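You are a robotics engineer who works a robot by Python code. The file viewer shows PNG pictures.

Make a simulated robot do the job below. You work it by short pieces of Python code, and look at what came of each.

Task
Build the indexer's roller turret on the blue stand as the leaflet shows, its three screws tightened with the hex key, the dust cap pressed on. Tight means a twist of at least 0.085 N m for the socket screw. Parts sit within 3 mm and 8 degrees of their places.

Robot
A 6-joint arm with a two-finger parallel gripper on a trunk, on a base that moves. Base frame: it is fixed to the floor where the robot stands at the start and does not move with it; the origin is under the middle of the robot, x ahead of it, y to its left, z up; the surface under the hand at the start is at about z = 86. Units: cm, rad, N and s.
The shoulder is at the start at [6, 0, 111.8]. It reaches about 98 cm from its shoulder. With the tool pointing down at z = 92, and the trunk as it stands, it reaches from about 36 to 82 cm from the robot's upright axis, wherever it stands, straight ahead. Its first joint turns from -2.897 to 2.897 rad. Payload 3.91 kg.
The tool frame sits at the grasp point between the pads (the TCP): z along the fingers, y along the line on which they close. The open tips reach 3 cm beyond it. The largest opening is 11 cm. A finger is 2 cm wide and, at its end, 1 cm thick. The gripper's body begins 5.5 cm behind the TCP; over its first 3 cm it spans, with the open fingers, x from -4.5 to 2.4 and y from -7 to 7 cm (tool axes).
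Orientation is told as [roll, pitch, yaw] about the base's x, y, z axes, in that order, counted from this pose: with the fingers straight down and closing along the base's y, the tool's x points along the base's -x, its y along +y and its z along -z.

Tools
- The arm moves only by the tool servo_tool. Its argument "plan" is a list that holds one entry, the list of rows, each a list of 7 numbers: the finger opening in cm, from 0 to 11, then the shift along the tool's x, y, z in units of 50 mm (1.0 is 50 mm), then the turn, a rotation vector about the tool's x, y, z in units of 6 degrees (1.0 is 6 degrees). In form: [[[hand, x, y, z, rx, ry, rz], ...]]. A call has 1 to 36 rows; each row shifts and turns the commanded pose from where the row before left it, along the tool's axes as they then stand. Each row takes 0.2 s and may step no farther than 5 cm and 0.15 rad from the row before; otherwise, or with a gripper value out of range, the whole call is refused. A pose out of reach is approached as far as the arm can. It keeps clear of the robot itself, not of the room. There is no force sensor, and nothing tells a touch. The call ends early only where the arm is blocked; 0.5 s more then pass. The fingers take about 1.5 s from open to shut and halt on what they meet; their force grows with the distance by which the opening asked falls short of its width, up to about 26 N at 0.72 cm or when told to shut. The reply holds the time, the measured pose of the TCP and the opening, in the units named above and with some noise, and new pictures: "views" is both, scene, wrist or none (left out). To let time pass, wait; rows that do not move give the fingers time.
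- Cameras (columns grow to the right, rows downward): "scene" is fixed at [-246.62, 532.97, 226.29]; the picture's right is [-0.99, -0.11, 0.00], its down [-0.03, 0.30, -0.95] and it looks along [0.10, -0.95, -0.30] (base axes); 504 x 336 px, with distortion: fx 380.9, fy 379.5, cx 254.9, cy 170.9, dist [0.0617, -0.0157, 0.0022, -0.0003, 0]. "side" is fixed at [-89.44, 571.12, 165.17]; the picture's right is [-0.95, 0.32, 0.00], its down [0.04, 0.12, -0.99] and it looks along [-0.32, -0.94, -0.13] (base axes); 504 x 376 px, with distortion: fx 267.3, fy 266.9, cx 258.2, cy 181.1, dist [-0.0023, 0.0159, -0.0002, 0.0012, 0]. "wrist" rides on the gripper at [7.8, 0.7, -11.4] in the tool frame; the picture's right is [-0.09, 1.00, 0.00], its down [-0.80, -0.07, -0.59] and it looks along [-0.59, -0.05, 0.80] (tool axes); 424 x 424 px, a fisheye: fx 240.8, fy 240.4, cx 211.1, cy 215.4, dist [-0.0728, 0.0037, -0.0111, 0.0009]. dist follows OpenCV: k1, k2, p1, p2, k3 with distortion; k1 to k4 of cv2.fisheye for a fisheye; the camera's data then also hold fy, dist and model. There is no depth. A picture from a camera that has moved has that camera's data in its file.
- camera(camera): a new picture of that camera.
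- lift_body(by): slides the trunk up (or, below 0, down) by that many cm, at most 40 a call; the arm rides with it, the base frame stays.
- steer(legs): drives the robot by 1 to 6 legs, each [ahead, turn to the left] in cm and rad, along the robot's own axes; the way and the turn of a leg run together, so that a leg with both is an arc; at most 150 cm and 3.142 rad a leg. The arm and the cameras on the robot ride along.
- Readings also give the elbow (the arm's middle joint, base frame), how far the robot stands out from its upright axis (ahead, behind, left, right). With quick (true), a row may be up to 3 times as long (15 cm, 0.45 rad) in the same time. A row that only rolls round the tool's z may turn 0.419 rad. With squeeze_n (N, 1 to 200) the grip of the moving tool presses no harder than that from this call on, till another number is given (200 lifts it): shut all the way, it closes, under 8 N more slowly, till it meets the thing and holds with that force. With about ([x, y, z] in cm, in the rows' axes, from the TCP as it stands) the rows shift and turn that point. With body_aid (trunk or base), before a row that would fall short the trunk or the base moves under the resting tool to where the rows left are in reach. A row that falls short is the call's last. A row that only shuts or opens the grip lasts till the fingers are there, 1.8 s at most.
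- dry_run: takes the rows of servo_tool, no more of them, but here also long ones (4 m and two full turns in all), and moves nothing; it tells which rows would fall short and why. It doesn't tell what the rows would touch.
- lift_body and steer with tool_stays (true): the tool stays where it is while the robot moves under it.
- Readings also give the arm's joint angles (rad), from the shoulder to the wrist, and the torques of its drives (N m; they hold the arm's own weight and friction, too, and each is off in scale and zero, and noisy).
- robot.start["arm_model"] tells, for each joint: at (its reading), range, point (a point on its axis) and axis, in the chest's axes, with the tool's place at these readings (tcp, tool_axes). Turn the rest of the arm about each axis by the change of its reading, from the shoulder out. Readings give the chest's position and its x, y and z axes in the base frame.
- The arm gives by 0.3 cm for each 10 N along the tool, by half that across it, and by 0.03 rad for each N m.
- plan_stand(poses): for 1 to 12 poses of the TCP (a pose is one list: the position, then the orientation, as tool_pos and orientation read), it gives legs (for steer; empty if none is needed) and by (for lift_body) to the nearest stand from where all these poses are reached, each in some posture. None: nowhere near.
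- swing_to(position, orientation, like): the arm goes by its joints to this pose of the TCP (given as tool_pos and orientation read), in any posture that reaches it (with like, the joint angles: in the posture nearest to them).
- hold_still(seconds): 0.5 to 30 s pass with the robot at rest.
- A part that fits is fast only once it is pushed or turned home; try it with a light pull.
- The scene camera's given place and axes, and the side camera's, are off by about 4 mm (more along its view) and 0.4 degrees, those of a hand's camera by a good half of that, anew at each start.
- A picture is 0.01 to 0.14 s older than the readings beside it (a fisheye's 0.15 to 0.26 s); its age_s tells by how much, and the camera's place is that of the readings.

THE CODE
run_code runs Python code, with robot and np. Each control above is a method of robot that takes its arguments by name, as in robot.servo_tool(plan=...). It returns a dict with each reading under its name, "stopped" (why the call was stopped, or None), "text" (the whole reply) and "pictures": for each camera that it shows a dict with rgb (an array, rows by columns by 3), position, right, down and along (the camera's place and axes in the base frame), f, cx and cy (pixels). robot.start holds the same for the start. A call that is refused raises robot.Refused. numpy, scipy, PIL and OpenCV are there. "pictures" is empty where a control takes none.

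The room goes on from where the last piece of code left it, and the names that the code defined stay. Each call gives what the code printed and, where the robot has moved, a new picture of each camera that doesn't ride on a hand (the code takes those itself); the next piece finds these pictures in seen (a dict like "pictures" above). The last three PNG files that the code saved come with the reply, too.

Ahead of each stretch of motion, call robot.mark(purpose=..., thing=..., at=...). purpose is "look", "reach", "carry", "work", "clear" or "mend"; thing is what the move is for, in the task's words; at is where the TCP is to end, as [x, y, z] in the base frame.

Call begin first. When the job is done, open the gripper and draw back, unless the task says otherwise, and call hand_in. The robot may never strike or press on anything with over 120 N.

Request:
begin()

```text
The code runs in /workdir/runs/start0.
time: 0.0
tool_pos: [45.9, -18.25, 114.23]
orientation: [0.0, -0.001, -0.001]
gripper_width: 11.0
joint angles: [0.426, 0.164, 0.0, 1.95, 0.0, 1.028, -0.426]
joint torques: [-1.19, -10.96, -0.2, -9.9, 0.04, 0.25, -0.14]
elbow: [15.46, -4.43, 150.56]
trunk travel left (down, up): [-54.3, 6.7]
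robot x, y, heading: [0.16, -0.13, -0.002]
stands out: [51.5, 26.0, 26.3, 26.3]
chest position: [-0.13, 0.08, 111.87]
chest axes: [[1.0, 0.0, -0.0001], [0.0, 1.0, 0.0], [0.0001, 0.0, 1.0]]
at 0 s; pictures: scene, side
```

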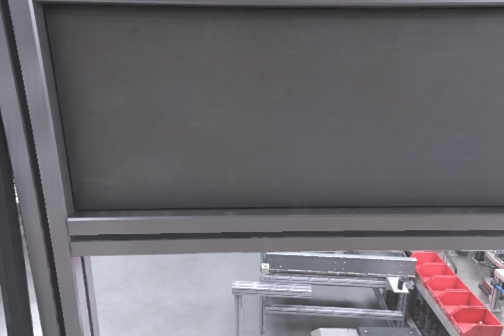

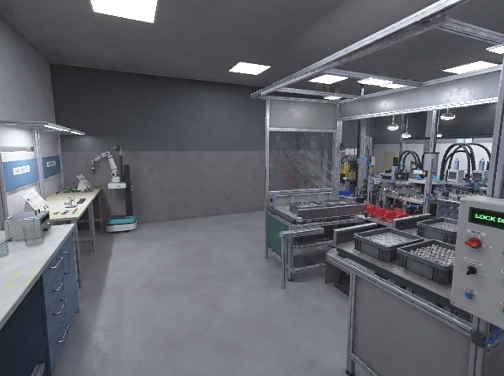

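```python
import numpy as np, cv2, json
from PIL import Image
s=robot.start
for k,v in s.items():
    if k!='pictures': print(k, v)
for k,v in s['pictures'].items():
    print(k,{a:b for a,b in v.items() if a!='rgb'})
r=robot.camera(camera='wrist')
print(r['text'])
p=r['pictures']['wrist']
print({a:b for a,b in p.items() if a!='rgb'})
Image.fromarray(p['rgb']).resize((1272,1272),Image.LANCZOS).save('w0.png')
im=Image.fromarray(s['pictures']['side']['rgb']).crop((0,120,170,260)).resize((1190,980),Image.LANCZOS); im.save('side0.png')
```

```text
stopped None
text time: 0.0
tool_pos: [45.9, -18.25, 114.23]
orientation: [0.0, -0.001, -0.001]
gripper_width: 11.0
joint angles: [0.426, 0.164, 0.0, 1.95, 0.0, 1.028, -0.426]
joint torques: [-1.19, -10.96, -0.2, -9.9, 0.04, 0.25, -0.14]
elbow: [15.46, -4.43, 150.56]
trunk travel left (down, up): [-54.3, 6.7]
robot x, y, heading: [0.16, -0.13, -0.002]
stands out: [51.5, 26.0, 26.3, 26.3]
chest position: [-0.13, 0.08, 111.87]
chest axes: [[1.0, 0.0, -0.0001], [0.0, 1.0, 0.0], [0.0001, 0.0, 1.0]]
time 0.0
tool_pos [45.9, -18.25, 114.23]
orientation [0.0, -0.001, -0.001]
gripper_width 11.0
joint angles [0.426, 0.164, 0.0, 1.95, 0.0, 1.028, -0.426]
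joint torques [-1.19, -10.96, -0.2, -9.9, 0.04, 0.25, -0.14]
elbow [15.46, -4.43, 150.56]
trunk travel left (down, up) [-54.3, 6.7]
robot x, y, heading [0.16, -0.13, -0.002]
stands out [51.5, 26.0, 26.3, 26.3]
chest position [-0.13, 0.08, 111.87]
chest axes [[1.0, 0.0, -0.0001], [0.0, 1.0, 0.0], [0.0001, 0.0, 1.0]]
arm_model {'at': [0.42621, 0.16458, 0.0, 1.94918, 0.0, 1.02765, -0.42621], 'range': [[-2.86234, 2.86234], [-1.46608, 2.05949], [0.0, 0.0], [0.03491, 2.56563], [-2.86234, 2.86234], [-2.00713, 2.00713], [-3.00197, 3.00197]], 'point': [[5.99, 0.0, -15.98], [5.99, 0.0, 0.02], [7.78, -0.81, 11.85], [15.35, -4.25, 38.86], [26.36, -9.25, 35.97], [45.98, -18.16, 22.97], [45.98, -18.16, 15.97]], 'axis': [[0.0001, 0.0, -1.0], [0.4134, 0.9106, 0.0], [0.0, 0.0, 0.0], [0.4134, 0.9106, 0.0], [0.7796, -0.3539, -0.5167], [0.4134, 0.9106, 0.0], [0.0001, -0.0001, -1.0]], 'slides': [False, False, False, False, False, False, False], 'tcp': [45.98, -18.16, 2.47], 'tool_axes': [[-1.0, -0.0001, -0.0001], [-0.0001, 1.0, -0.0001], [0.0001, -0.0001, -1.0]]}
scene {'position': array([-246.62,  532.97,  226.29]), 'right': array([-0.994 , -0.1098,  0.    ]), 'down': array([-0.0328,  0.297 , -0.9543]), 'along': array([ 0.1048, -0.9485, -0.2989]), 'f': 380.9, 'cx': 254.9, 'cy': 170.9, 'fy': 379.5, 'dist': array([ 0.0617, -0.0157,  0.0022, -0.0003,  0.    ]), 'model': 'radial', 'age_s': 0.051}
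wrist {'position': array([ 38.06, -17.49, 125.63]), 'right': array([ 8.730e-02,  9.962e-01, -8.000e-04]), 'down': array([ 0.8007, -0.0697,  0.5951]), 'along': array([ 0.5927, -0.0526, -0.8037]), 'f': 240.8, 'cx': 211.1, 'cy': 215.4, 'fy': 240.4, 'dist': array([-0.0728,  0.0037, -0.0111,  0.0009]), 'model': 'fisheye', 'age_s': 0.219}
side {'position': array([-89.44, 571.12, 165.17]), 'right': array([-0.9474,  0.3202,  0.    ]), 'down': array([ 0.0414,  0.1224, -0.9916]), 'along': array([-0.3175, -0.9394, -0.1292]), 'f': 267.3, 'cx': 258.2, 'cy': 181.1, 'fy': 266.9, 'dist': array([-0.0023,  0.0159, -0.0002,  0.0012,  0.    ]), 'model': 'radial', 'age_s': 0.05}
taken
{'position': array([ 38.06, -17.49, 125.63]), 'right': array([ 8.730e-02,  9.962e-01, -8.000e-04]), 'down': array([ 0.8007, -0.0697,  0.5951]), 'along': array([ 0.5927, -0.0526, -0.8037]), 'f': 240.8, 'cx': 211.1, 'cy': 215.4, 'fy': 240.4, 'dist': array([-0.0728,  0.0037, -0.0111,  0.0009]), 'model': 'fisheye', 'age_s': 0.219}
at 0 s; pictures: w0.png, side0.png
```

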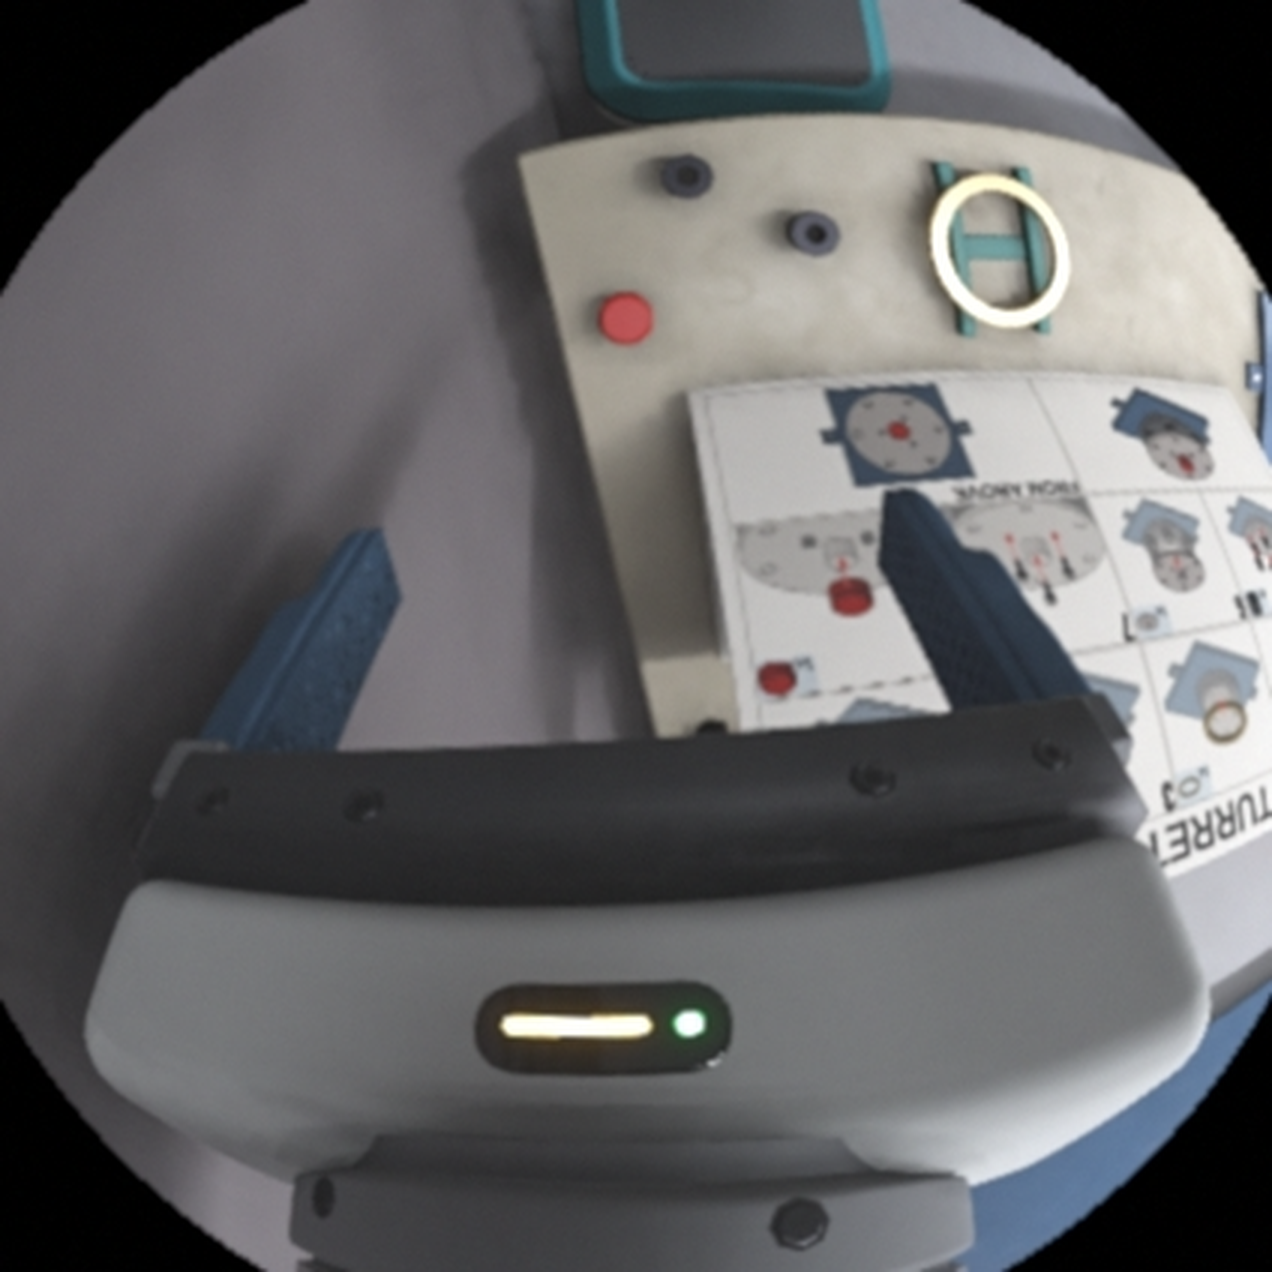

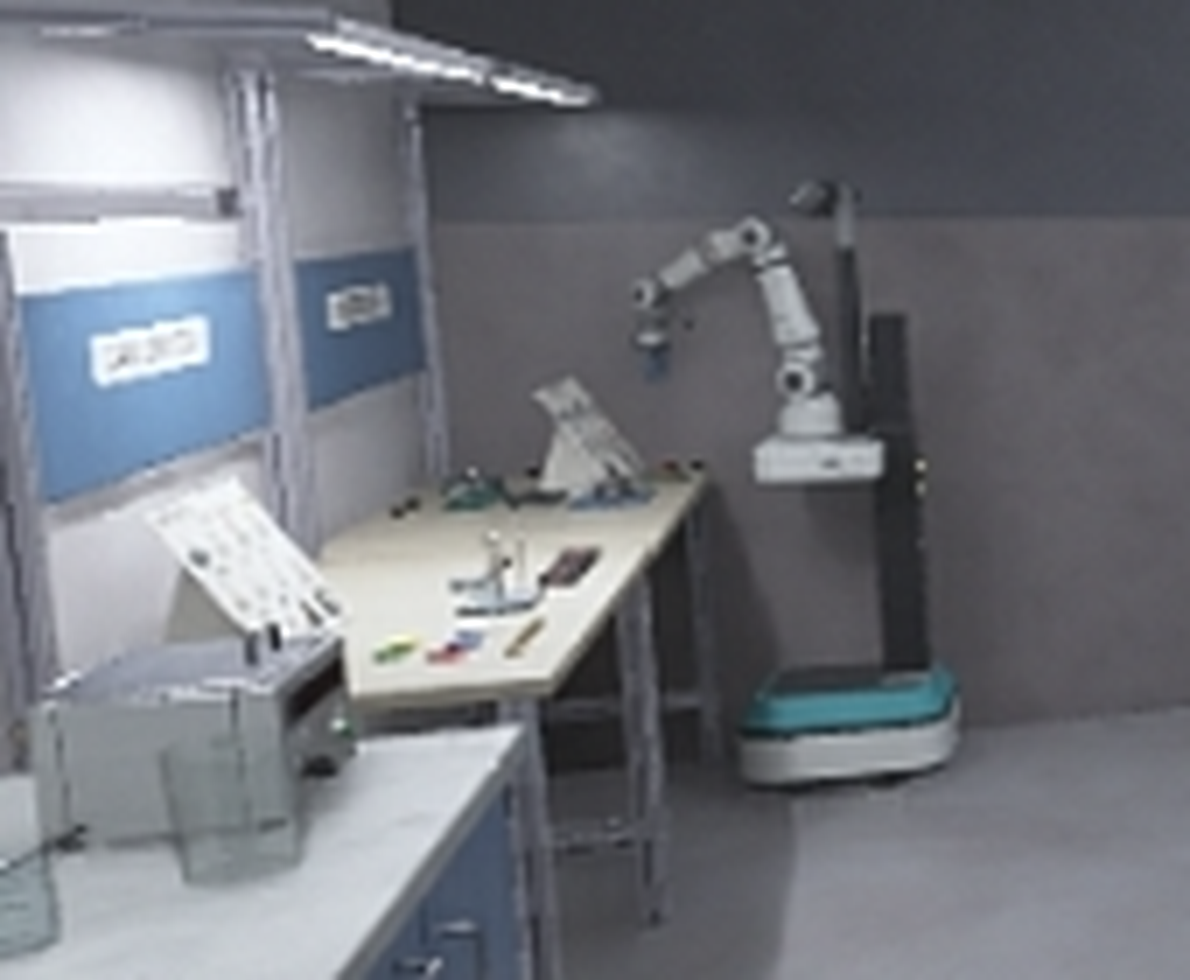

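```python
lib = r'''
import numpy as np, cv2, pickle
from PIL import Image, ImageDraw
from scipy.spatial.transform import Rotation as Rot
R0=np.diag([-1.,1.,-1.])
def ori2R(o):
    return Rot.from_euler('xyz',o).as_matrix()@R0
def R2ori(R):
    return Rot.from_matrix(R@R0.T).as_euler('xyz')
def camR(p):
    M=np.array([p['right'],p['down'],p['along']],float)
    U,_,Vt=np.linalg.svd(M); return U@Vt
def proj(p,P):
    P=np.asarray(P,float); sh=P.shape[:-1]
    Q=(P.reshape(-1,3)-p['position'])@camR(p).T
    r=np.hypot(Q[:,0],Q[:,1])+1e-12
    k=p['dist']
    if p['model']=='fisheye':
        th=np.arctan2(r,Q[:,2])
        td=th*(1+k[0]*th**2+k[1]*th**4+k[2]*th**6+k[3]*th**8)
        td=np.where(th>1.45,10,td)
        u=p['f']*td*Q[:,0]/r+p['cx']; v=p['fy']*td*Q[:,1]/r+p['cy']
    else:
        x=Q[:,0]/Q[:,2]; y=Q[:,1]/Q[:,2]; r2=x*x+y*y
        c=1+k[0]*r2+k[1]*r2**2+k[4]*r2**3
        u=p['f']*(x*c+2*k[2]*x*y+k[3]*(r2+2*x*x))+p['cx']; v=p['fy']*(y*c+k[2]*(r2+2*y*y)+2*k[3]*x*y)+p['cy']
    return np.stack([u,v],-1).reshape(sh+(2,))
def ray(p,uv):
    uv=np.asarray(uv,float); sh=uv.shape[:-1]; uv=uv.reshape(-1,2)
    x=(uv[:,0]-p['cx'])/p['f']; y=(uv[:,1]-p['cy'])/p['fy']; k=p['dist']
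    if p['model']=='fisheye':
        td=np.hypot(x,y)+1e-12; th=td.copy()
        for _ in range(20):
            f=th*(1+k[0]*th**2+k[1]*th**4+k[2]*th**6+k[3]*th**8)-td
            d=1+3*k[0]*th**2+5*k[1]*th**4+7*k[2]*th**6+9*k[3]*th**8
            th=th-f/d
        D=np.stack([np.sin(th)*x/td,np.sin(th)*y/td,np.cos(th)],-1)
    else:
        D=np.stack([x,y,np.ones_like(x)],-1); D/=np.linalg.norm(D,axis=1)[:,None]
    return (D@camR(p)).reshape(sh+(3,))
def onz(p,uv,z):
    d=ray(p,uv); t=(z-p['position'][2])/d[...,2]
    return p['position']+d*t[...,None]
def tri(obs):
    A=np.zeros((3,3)); b=np.zeros(3)
    for p,uv in obs:
        d=ray(p,uv); M=np.eye(3)-np.outer(d,d); A+=M; b+=M@p['position']
    X=np.linalg.solve(A,b)
    return X,[np.round(proj(p,X)-np.array(uv),2).tolist() for p,uv in obs]
def sample(p,P,interp=cv2.INTER_CUBIC):
    uv=proj(p,P).astype(np.float32)
    return cv2.remap(p['rgb'],uv[...,0],uv[...,1],interp)
def ortho(p,x0,x1,y0,y1,z,ppc=20,grid=5,fn=None,gamma=1.0):
    # picture: up=+x, left=+y
    xs=x1-(np.arange(int((x1-x0)*ppc))+.5)/ppc; ys=y1-(np.arange(int((y1-y0)*ppc))+.5)/ppc
    X,Y=np.meshgrid(xs,ys,indexing='ij')
    a=sample(p,np.stack([X,Y,np.full_like(X,z)],-1))
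    if gamma!=1: a=(255*(a/255.)**gamma).astype(np.uint8)
    im=Image.fromarray(a)
    if grid:
        d=ImageDraw.Draw(im,'RGBA')
        for x in np.arange(np.ceil(x0/grid)*grid,x1,grid):
            d.line([(0,(x1-x)*ppc),(im.width,(x1-x)*ppc)],fill=(0,255,255,70)); d.text((2,(x1-x)*ppc),'%g'%round(x,2),fill=(255,255,0))
        for y in np.arange(np.ceil(y0/grid)*grid,y1,grid):
            d.line([((y1-y)*ppc,0),((y1-y)*ppc,im.height)],fill=(0,255,255,70)); d.text(((y1-y)*ppc+2,2),'%g'%round(y,2),fill=(255,255,0))
    if fn: im.save(fn)
    return im
def persp(p,target,fov=40,n=1000,up=(0,0,1),fn=None,gamma=1.0):
    a=np.asarray(target,float)-p['position']; a/=np.linalg.norm(a)
    r=np.cross(a,up); r/=np.linalg.norm(r); d=np.cross(a,r)
    t=np.tan(np.radians(fov/2))*np.linspace(-1,1,n)
    U,V=np.meshgrid(t,t)
    P=p['position']+a+U[...,None]*r+V[...,None]*d
    A=sample(p,P,cv2.INTER_LANCZOS4)
    if gamma!=1: A=(255*(A/255.)**gamma).astype(np.uint8)
    im=Image.fromarray(A)
    if fn: im.save(fn)
    return im
def crop(p,u0,v0,u1,v1,s=8,fn=None,gamma=1.0,pts=None,tick=10,lines=None):
    a=p['rgb'][v0:v1,u0:u1]
    if gamma!=1: a=(255*(a/255.)**gamma).astype(np.uint8)
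    im=Image.fromarray(a).resize(((u1-u0)*s,(v1-v0)*s),Image.BICUBIC)
    d=ImageDraw.Draw(im,'RGBA')
    if tick:
        for u in range(-(-u0//tick)*tick,u1,tick):
            x=(u-u0+.5)*s; d.line([(x,0),(x,8)],fill=(255,255,0)); d.text((x+2,8),str(u),fill=(255,255,0))
            for v in range(-(-v0//tick)*tick,v1,tick):
                y=(v-v0+.5)*s; d.ellipse([x-1,y-1,x+1,y+1],fill=(0,255,255,160))
        for v in range(-(-v0//tick)*tick,v1,tick):
            y=(v-v0+.5)*s; d.line([(0,y),(8,y)],fill=(255,255,0)); d.text((10,y-5),str(v),fill=(255,255,0))
    if pts is not None:
        for q in proj(p,np.array(pts,float).reshape(-1,3)):
            x=(q[0]-u0+.5)*s; y=(q[1]-v0+.5)*s; d.ellipse([x-1.3,y-1.3,x+1.3,y+1.3],fill=(255,0,255))
    if fn: im.save(fn)
    return im
def circ(c,r,n=48):
    t=np.linspace(0,2*np.pi,n,endpoint=False)
    return np.array(c,float)+r*np.stack([np.cos(t),np.sin(t),0*t],-1)
def hcat(ims,fn=None):
    W=sum(i.width for i in ims); H=max(i.height for i in ims)
    o=Image.new('RGB',(W,H)); x=0
    for i in ims: o.paste(i,(x,0)); x+=i.width
    if fn: o.save(fn)
    return o
def vcat(ims,fn=None):
    W=max(i.width for i in ims); H=sum(i.height for i in ims)
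    o=Image.new('RGB',(W,H)); y=0
    for i in ims: o.paste(i,(0,y)); y+=i.height
    if fn: o.save(fn)
    return o
'''
open('lib.py','w').write(lib); exec(lib)
np.set_printoptions(precision=3,suppress=True,linewidth=160)
PICS={}
def snap(name,n=6):
    ps=[robot.camera(camera='wrist') for i in range(n)]
    P=[q['pictures']['wrist'] for q in ps]
    p=dict(P[-1])
    p['rgb']=np.mean([q['rgb'].astype(float) for q in P],0).round().astype(np.uint8)
    for k in ['position','right','down','along']: p[k]=np.mean([q[k] for q in P],0)
    PICS[name]=p
    return p,P,ps
p,P,ps=snap('s0')
print([q['position'] for q in P]); print([q['along'] for q in P]); print(ps[0].keys())
print(np.std([q['rgb'].astype(float) for q in P],0).mean())
ortho(p,20,80,-35,40,86,ppc=16,fn='o0.png')
persp(p,[52,-5,95],fov=80,n=1200,fn='p0.png')
```

```text
[array([ 38.06, -17.49, 125.63]), array([ 38.06, -17.49, 125.63]), array([ 38.06, -17.49, 125.63]), array([ 38.06, -17.49, 125.63]), array([ 38.06, -17.49, 125.63]), array([ 38.06, -17.49, 125.63])]
[array([ 0.593, -0.053, -0.804]), array([ 0.593, -0.053, -0.804]), array([ 0.593, -0.053, -0.804]), array([ 0.593, -0.053, -0.804]), array([ 0.593, -0.053, -0.804]), array([ 0.593, -0.053, -0.804])]
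dict_keys(['stopped', 'text', 'taken', 'pictures'])
3.4697384833474647
at 0 s; pictures: o0.png, p0.png
```

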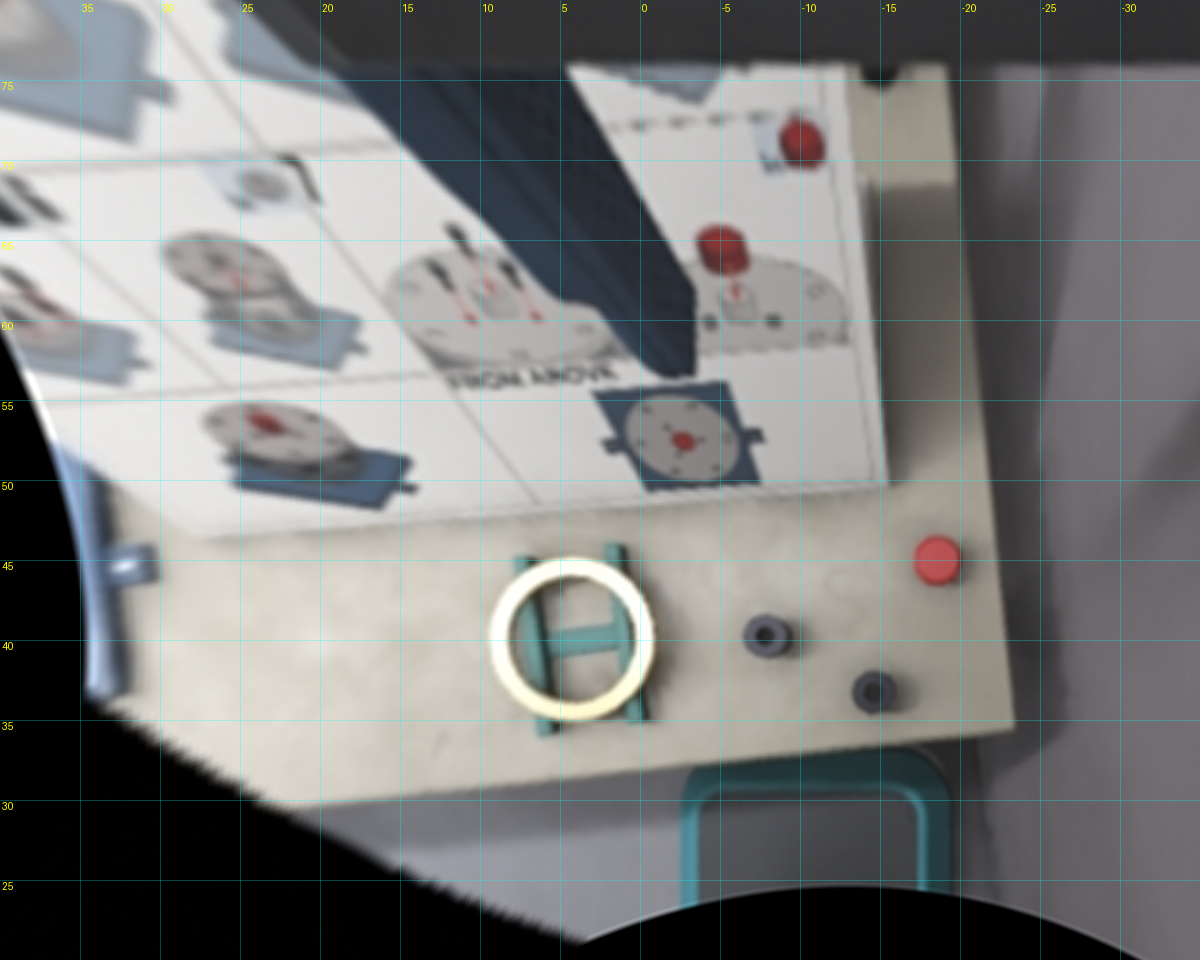

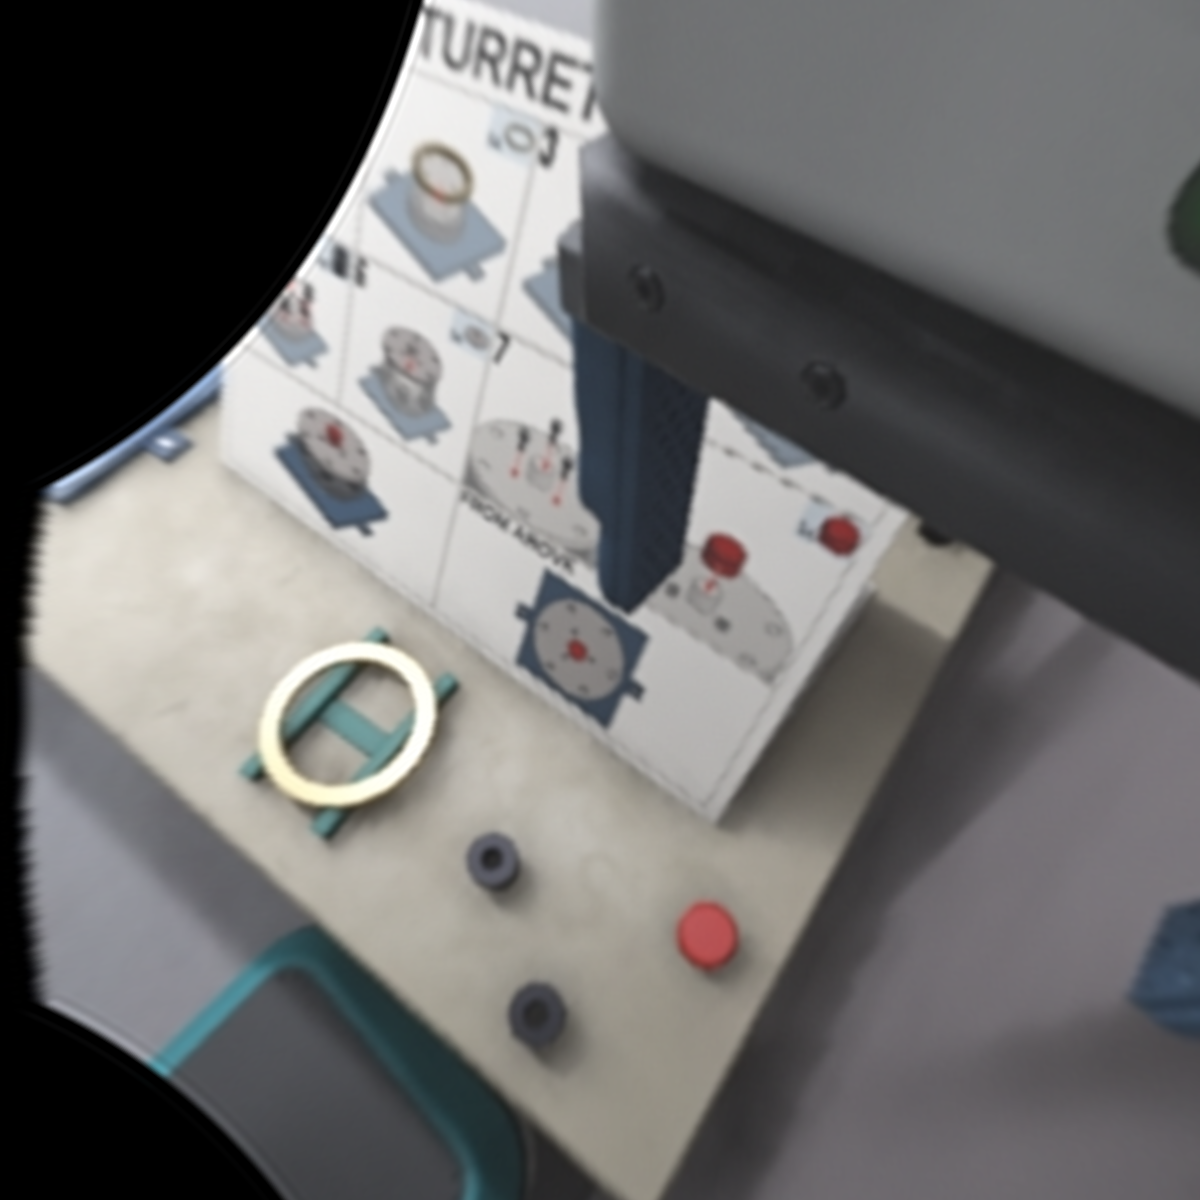

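```python
lib2 = r'''
from scipy.spatial.transform import Slerp
class St: pass
def Rz(a): return Rot.from_euler('z',a).as_matrix()
def RO(yaw=0,pitch=0,roll=0):
    # degrees; pitch>0: fingers lean ahead (along the yawed x)
    return Rz(np.radians(yaw))@Rot.from_euler('y',-np.radians(pitch)).as_matrix()@Rot.from_euler('x',np.radians(roll)).as_matrix()@R0
def rows_from(poses,p=None,R=None):
    p=C.p.copy() if p is None else p; R=C.R.copy() if R is None else R; rows=[]
    for (q,Q,g) in poses:
        d=R.T@(np.asarray(q)-p)/5; w=Rot.from_matrix(R.T@Q).as_rotvec()/np.radians(6)
        rows.append([float(g)]+[float(x) for x in d]+[float(x) for x in w]); p=np.asarray(q,float); R=Q
    return rows
def path(wps,v=4.0,w=0.13,blend=4.0,amax=1.6,start=None,vend=None):
    # wps: list of (pos,R,grip[,speed]); rounded corners, eased speed. returns poses, one a row
    p0,Rr,g0=(C.p,C.R,C.g) if start is None else start
    P=[np.array(p0,float)];Rs=[Rr];G=[g0];V=[]
    for wp in wps:
        P.append(np.array(wp[0] if wp[0] is not None else P[-1],float)); Rs.append(wp[1] if wp[1] is not None else Rs[-1]); G.append(wp[2] if wp[2] is not None else G[-1]); V.append(wp[3] if len(wp)>3 else v)
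    L=[]
    for i in range(len(wps)):
        a=np.linalg.norm(Rot.from_matrix(Rs[i].T@Rs[i+1]).as_rotvec())
        L.append(max(np.linalg.norm(P[i+1]-P[i]),a/w*V[i],1e-3))
    S=np.r_[0,np.cumsum(L)]; P=np.array(P)
    sl=Slerp(S,Rot.from_matrix(np.array(Rs)))
    def pos(s):
        for i in range(1,len(S)-1):
            b=min(blend,0.45*L[i-1],0.45*L[i])
            if abs(s-S[i])<b:
                t=(s-S[i]+b)/(2*b); A=P[i]+(P[i-1]-P[i])*b/L[i-1]; B=P[i]+(P[i+1]-P[i])*b/L[i]
                return (1-t)**2*A+2*t*(1-t)*P[i]+t*t*B
        return np.array([np.interp(s,S,P[:,k]) for k in range(3)])
    ss=np.linspace(0,S[-1],2001); ds=ss[1]
    vv=np.array([V[min(np.searchsorted(S,s,side='right')-1,len(V)-1)] for s in ss],float)
    vv[0]=min(vv[0],0.3); vv[-1]=min(vv[-1],0.2)
    for i in range(1,len(ss)): vv[i]=min(vv[i],np.sqrt(vv[i-1]**2+2*amax*ds))
    for i in range(len(ss)-2,-1,-1): vv[i]=min(vv[i],np.sqrt(vv[i+1]**2+2*amax*ds))
    T=np.r_[0,np.cumsum(ds/(0.5*(vv[1:]+vv[:-1])))]
    n=max(1,int(np.ceil(T[-1]-1e-6)))
    out=[]
    for t in np.linspace(0,T[-1],n+1)[1:]:
        s=min(np.interp(t,T,ss),S[-1])
        i=min(np.searchsorted(S,s-1e-9,side='right')-1,len(V)-1)
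        out.append((pos(s),sl(s).as_matrix(),G[i+1]))
    return out
def report(r):
    C.r=r; C.mp=np.array(r['tool_pos'],float); C.mR=ori2R(r['orientation'])
    e=Rot.from_matrix(C.mR@C.R.T).as_rotvec()
    print('t',r['time'],'pos',C.mp,'err',C.mp-C.p,'rot err',e,'ori',np.degrees(r['orientation']).round(1),'w',r['gripper_width'],'stopped',r['stopped'])
    print('   q',r['joint angles'],'tau',r['joint torques'])
    LOG.append(dict(t=r['time'],cp=C.p.copy(),cR=C.R.copy(),mp=C.mp,mR=C.mR,q=np.array(r['joint angles']),tau=np.array(r['joint torques']),w=r['gripper_width'],chest=np.array(r['chest position']),axes=np.array(r['chest axes'])))
def run(poses,quiet=False,**kw):
    for i in range(0,len(poses),36):
        ch=poses[i:i+36]
        r=robot.servo_tool(plan=[rows_from(ch)],**kw)
        C.p=np.array(ch[-1][0],float); C.R=ch[-1][1]; C.g=ch[-1][2]
        if r['stopped']:
            print(r['text']); report(r); C.p=C.mp.copy(); C.R=C.mR.copy(); raise RuntimeError('stopped')
    report(r)
    return r
def go(wps,v=4.0,w=0.13,blend=4.0,amax=1.6,**kw):
    return run(path(wps,v,w,blend,amax),**kw)
def dry(wps,**k):
    ps=[];p,R,g=C.p,C.R,C.g
    for wp in wps:
        p=p if wp[0] is None else np.array(wp[0],float); R=R if wp[1] is None else wp[1]; g=g if wp[2] is None else wp[2]
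        ps.append((p,R,g))
    r=robot.dry_run(plan=[rows_from(ps)]); print(r['text']); return r
def grip(g,n=1,**kw):
    return run([(C.p,C.R,g)]*n,**kw)
def mark(purpose,thing,at): robot.mark(purpose=purpose,thing=thing,at=[round(float(x),2) for x in at])
def snap(name,n=8):
    P=[robot.camera(camera='wrist')['pictures']['wrist'] for i in range(n+1)][1:]
    p=dict(P[-1])
    p['rgb']=np.mean([q['rgb'].astype(float) for q in P],0).round().astype(np.uint8)
    for k in ['position','right','down','along']: p[k]=np.mean([q[k] for q in P],0)
    p['cp']=C.p.copy(); p['cR']=C.R.copy(); p['mp']=C.mp.copy(); p['mR']=C.mR.copy()
    PICS[name]=p; pickle.dump(PICS,open('pics.pkl','wb'))
    return p
def full(p,fn,s=3,rot=True,gamma=1.0):
    a=p['rgb']
    if gamma!=1: a=(255*(a/255.)**gamma).astype(np.uint8)
    im=Image.fromarray(a).resize((424*s,424*s),Image.LANCZOS)
    if rot: im=im.rotate(180)
    im.save(fn)
'''
open('lib2.py','w').write(lib2); exec(lib2)
C=St(); LOG=[]
C.p=np.array(robot.start['tool_pos']); C.R=RO(); C.g=11
tgt=([50,6,117],RO(4,35),11)
dry([tgt])
```

```text
every row is in reach
at 0 s; pictures: scene, side
```

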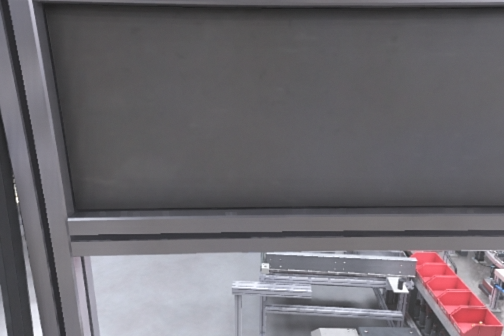

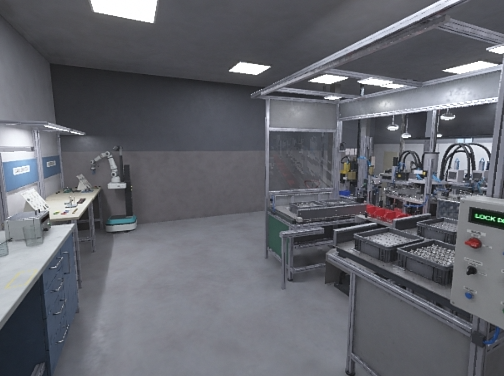

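```python
mark('look','leaflet',tgt[0])
go([tgt])
p=snap('leaf1',12)
full(p,'a.png')
```

```text
t 2.3 pos [ 50.3    5.91 117.08] err [ 0.3  -0.09  0.08] rot err [ 0.002  0.001 -0.003] ori [  0.2 -35.    3.7] w 11.0 stopped None
   q [-0.157, -0.086, 0.0, 2.265, -0.138, 0.36, 0.204] tau [-0.7, -6.28, -0.06, -10.37, -0.04, -0.49, -0.1]
at 2 s; pictures: scene, side, a.png
```

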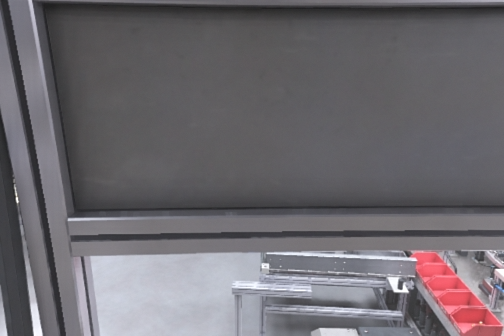

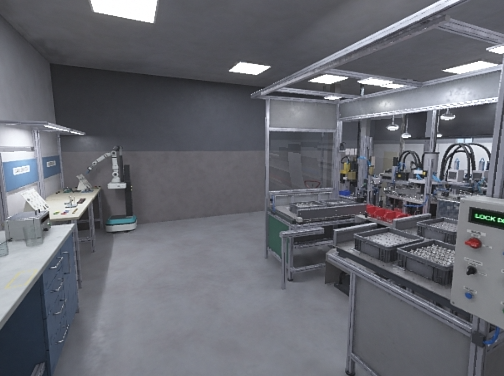

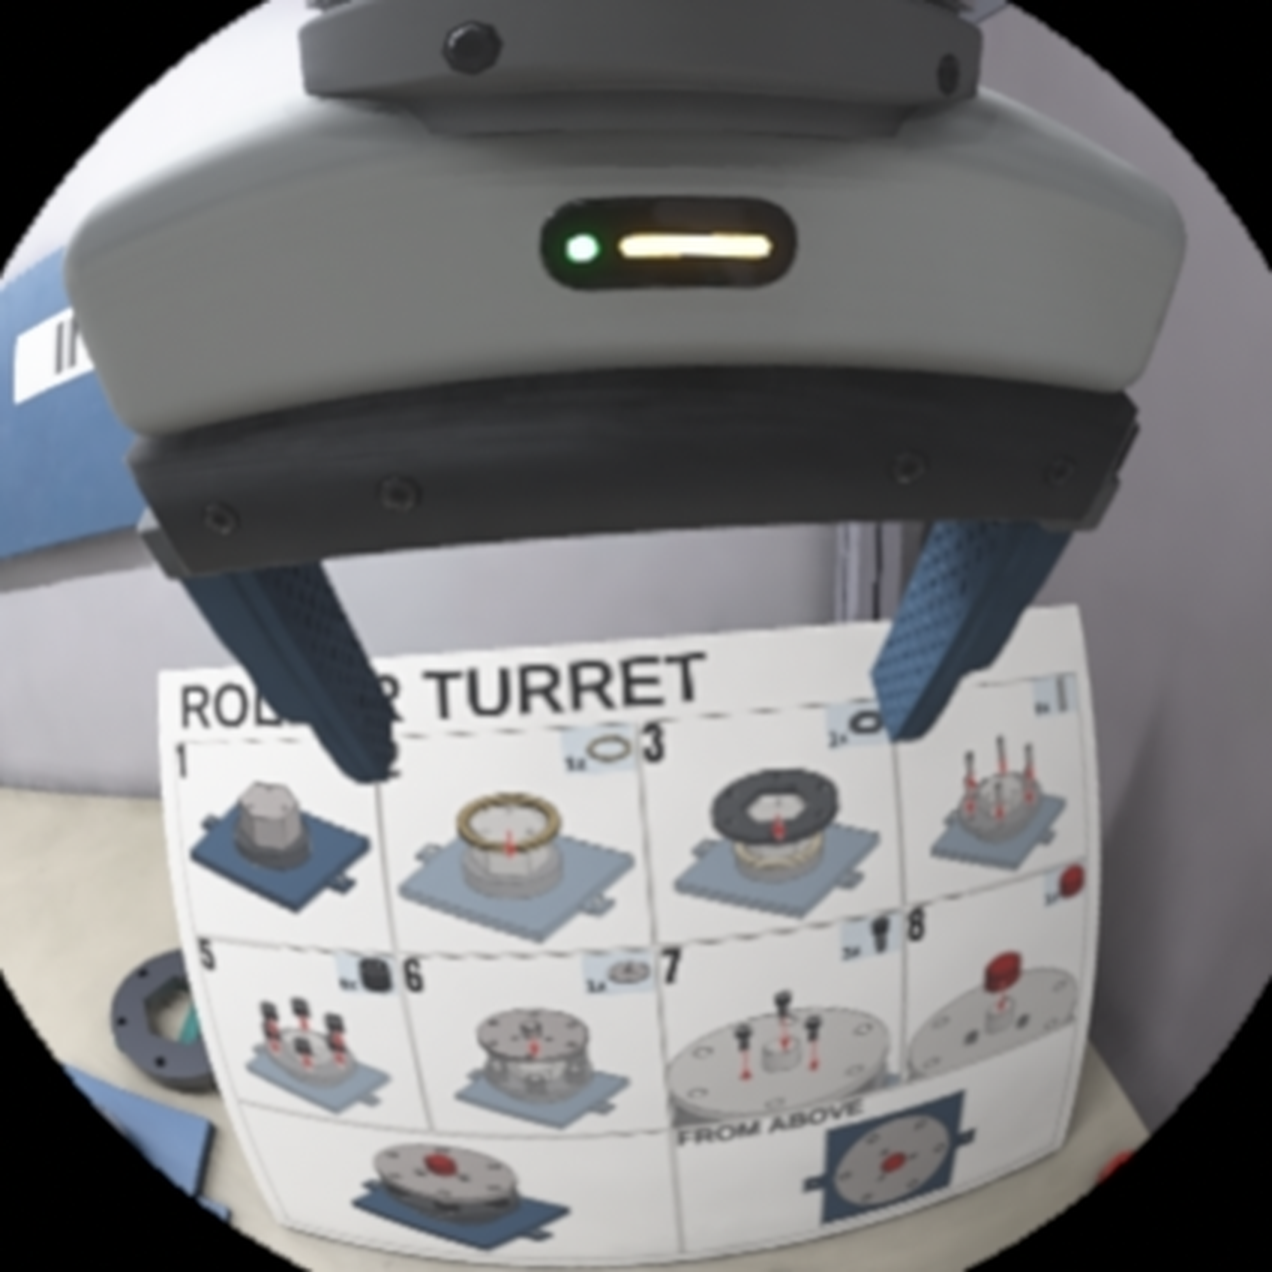

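```python
def unrot(x,y,s=3): return np.array([423.5-x/s,423.5-y/s])
p=PICS['leaf1']; p0=PICS['s0']
cs=[unrot(158,672),unrot(1078,604),unrot(1062,1150),unrot(280,1222)]
print([onz(p,c,86.3) for c in cs[2:]])
print(tri([(p,cs[2]),(p0,(687/3-.5,390/3-.5))]))
print(tri([(p,unrot(1003,970)),(p0,(851/3-.5,595/3-.5))]))
print(tri([(p,unrot(893,1162)),(p0,(899/3-.5,431/3-.5))]))
print(tri([(p,unrot(440,1163)),(p0,(1186/3-.5,462/3-.5))]))
print(tri([(p,unrot(508,820)),(p0,(1224/3-.5,721/3-.5))]))
from scipy.optimize import least_squares
def leafpts(x):
    o=np.array([x[0],x[1],86.3]); a=np.array([np.sin(x[2]),-np.cos(x[2]),0]); n=np.array([np.cos(x[2]),np.sin(x[2]),0]); b=n*np.cos(x[3])+np.array([0,0,1])*np.sin(x[3])
    return o,a,b,np.array([o+b*x[5],o+b*x[5]+a*x[4],o+a*x[4],o])
f=least_squares(lambda x:(proj(p,leafpts(x)[3])-np.array(cs)).ravel(),[47,27,0.07,0.85,42,32]); print(f.x,f.fun); o,a,b,LP=leafpts(f.x); print(LP)
def leafim(p,u0,u1,v0,v1,ppc,fn):
    U,V=np.meshgrid(np.arange(u0,u1,1/ppc),np.arange(v1,v0,-1/ppc))
    A=sample(p,o+U[...,None]*a+V[...,None]*b,cv2.INTER_LANCZOS4).astype(float)
    A=np.clip(A+1.0*(A-cv2.GaussianBlur(A,(0,0),ppc/7)),0,255).astype(np.uint8)
    Image.fromarray(A).save(fn)
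leafim(p,0,f.x[4]/2+1,0,f.x[5],50,'a.png'); leafim(p,f.x[4]/2-1,f.x[4],0,f.x[5],50,'b.png')
```

```text
[array([ 49.215, -15.67 ,  86.3  ]), array([46.457, 26.652, 86.3  ])]
(array([ 49.265, -15.596,  86.438]), [[0.09, 0.38], [-0.08, -0.53]])
(array([55.793, -9.159, 98.766]), [[-0.06, -0.26], [0.06, 0.29]])
(array([50.763, -4.439, 90.566]), [[-0.01, -0.06], [0.01, 0.07]])
(array([50.579, 15.708, 93.414]), [[-0.06, -0.47], [0.07, 0.4]])
(array([ 59.072,  11.271, 107.153]), [[-0.04, -0.23], [0.04, 0.16]])
[46.342 26.697  0.07   1.052 42.421 30.39 ] [-0.229 -0.013 -0.215  0.047  0.366  0.255  0.337 -0.342]
[[ 61.383  27.753 112.686]
 [ 64.354 -14.564 112.686]
 [ 49.313 -15.62   86.3  ]
 [ 46.342  26.697  86.3  ]]
at 2 s; pictures: a.png, b.png
```

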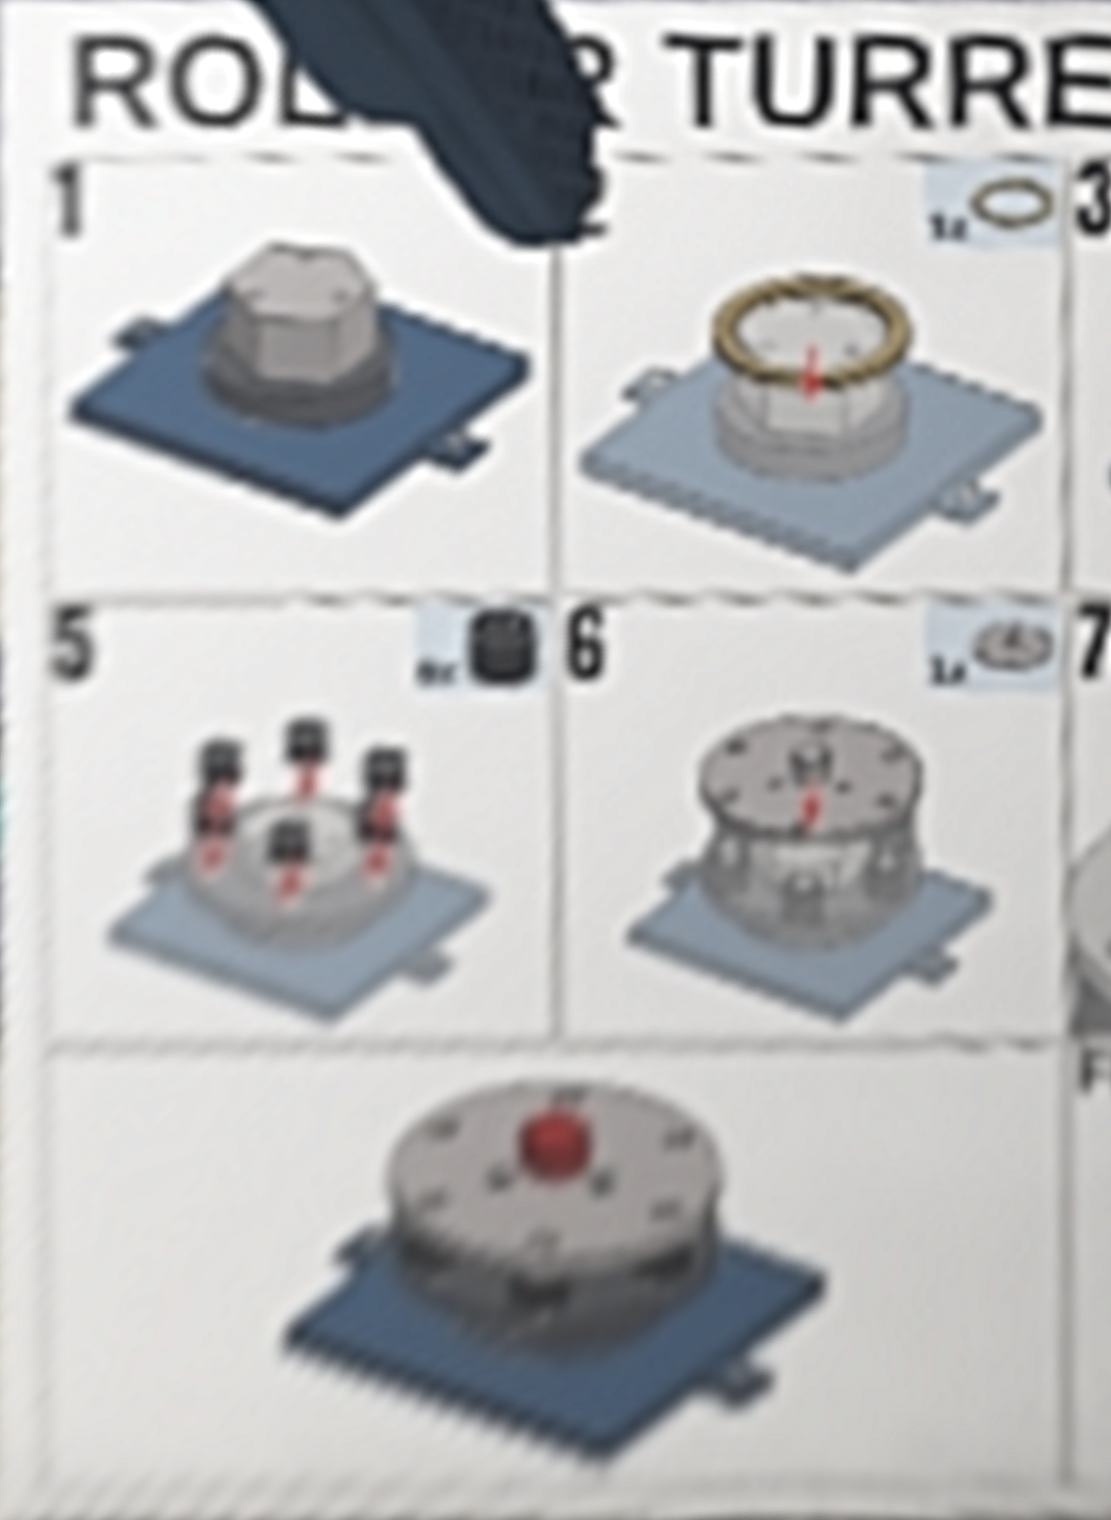

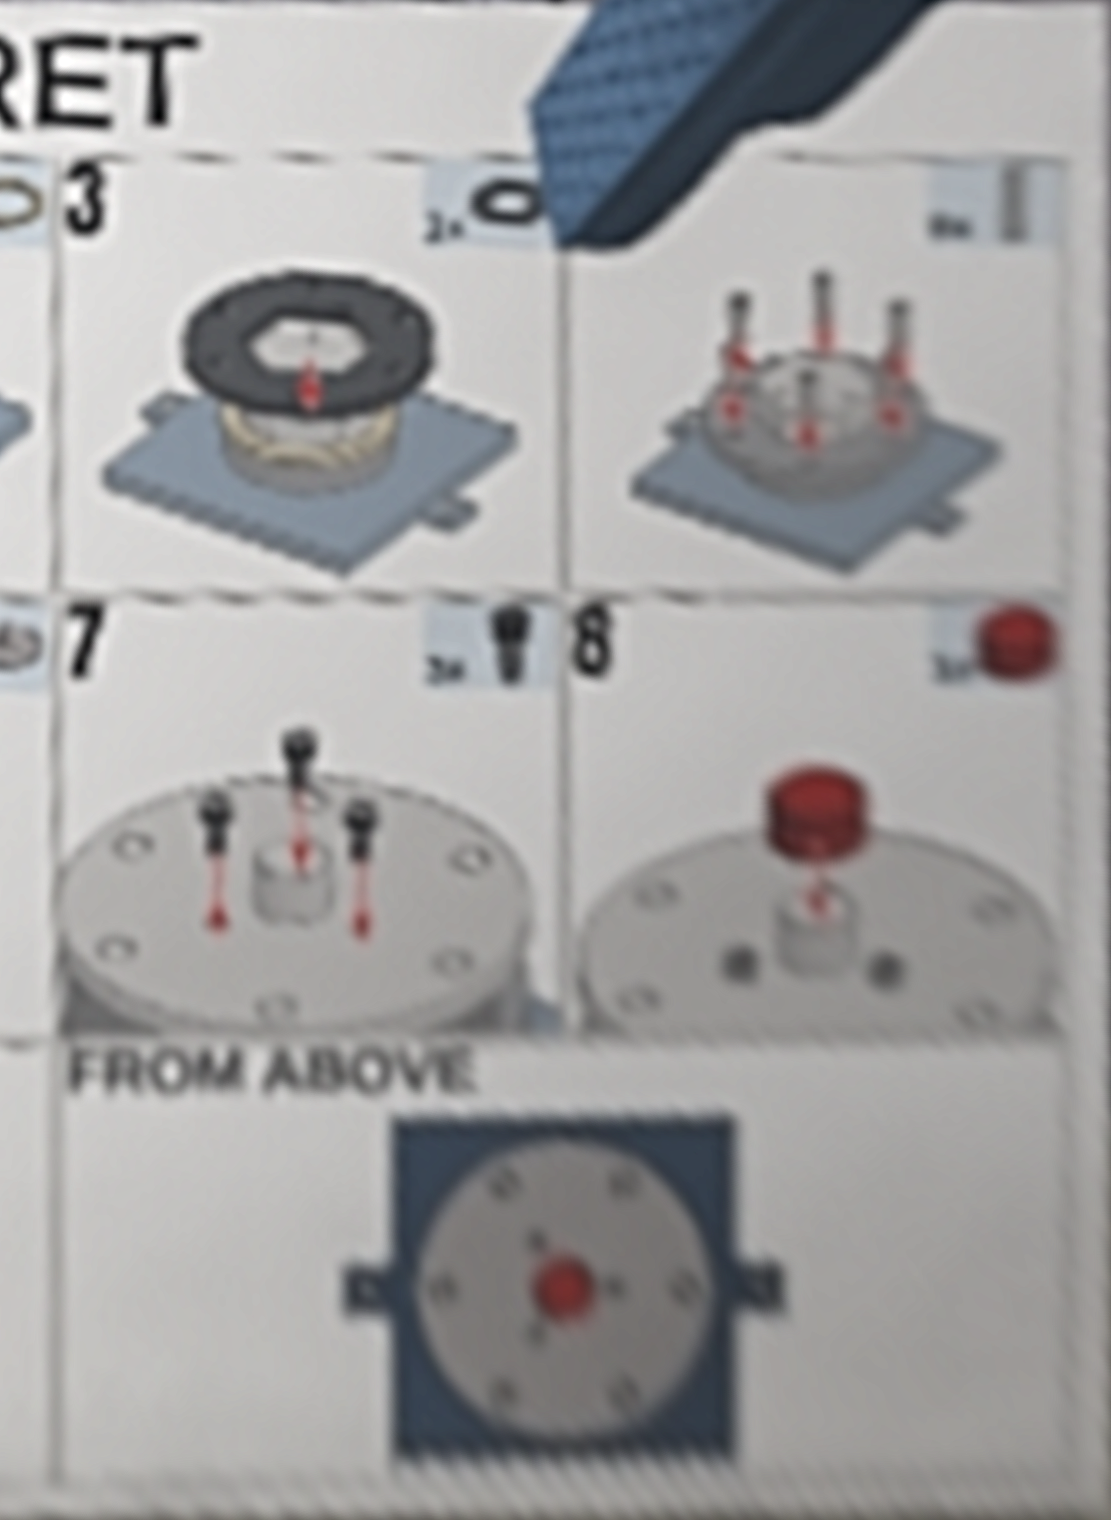

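```python
tgt=([47,45,116],RO(6,10),11)
mark('look','blue stand and parts',tgt[0])
go([tgt])
p=snap('over1',12)
full(p,'a.png')
ortho(p,25,100,5,95,86,ppc=15,fn='b.png')
```

```text
t 5.2 pos [ 47.05  45.09 115.98] err [ 0.05  0.09 -0.02] rot err [-0.002  0.001 -0.003] ori [-0.1 -9.9  5.8] w 11.0 stopped None
   q [-0.873, 0.496, 0.0, 1.419, -0.134, 1.107, 0.824] tau [0.3, -17.26, -0.17, -10.44, -0.01, -0.03, -0.15]
at 5 s; pictures: scene, side, a.png, b.png
```

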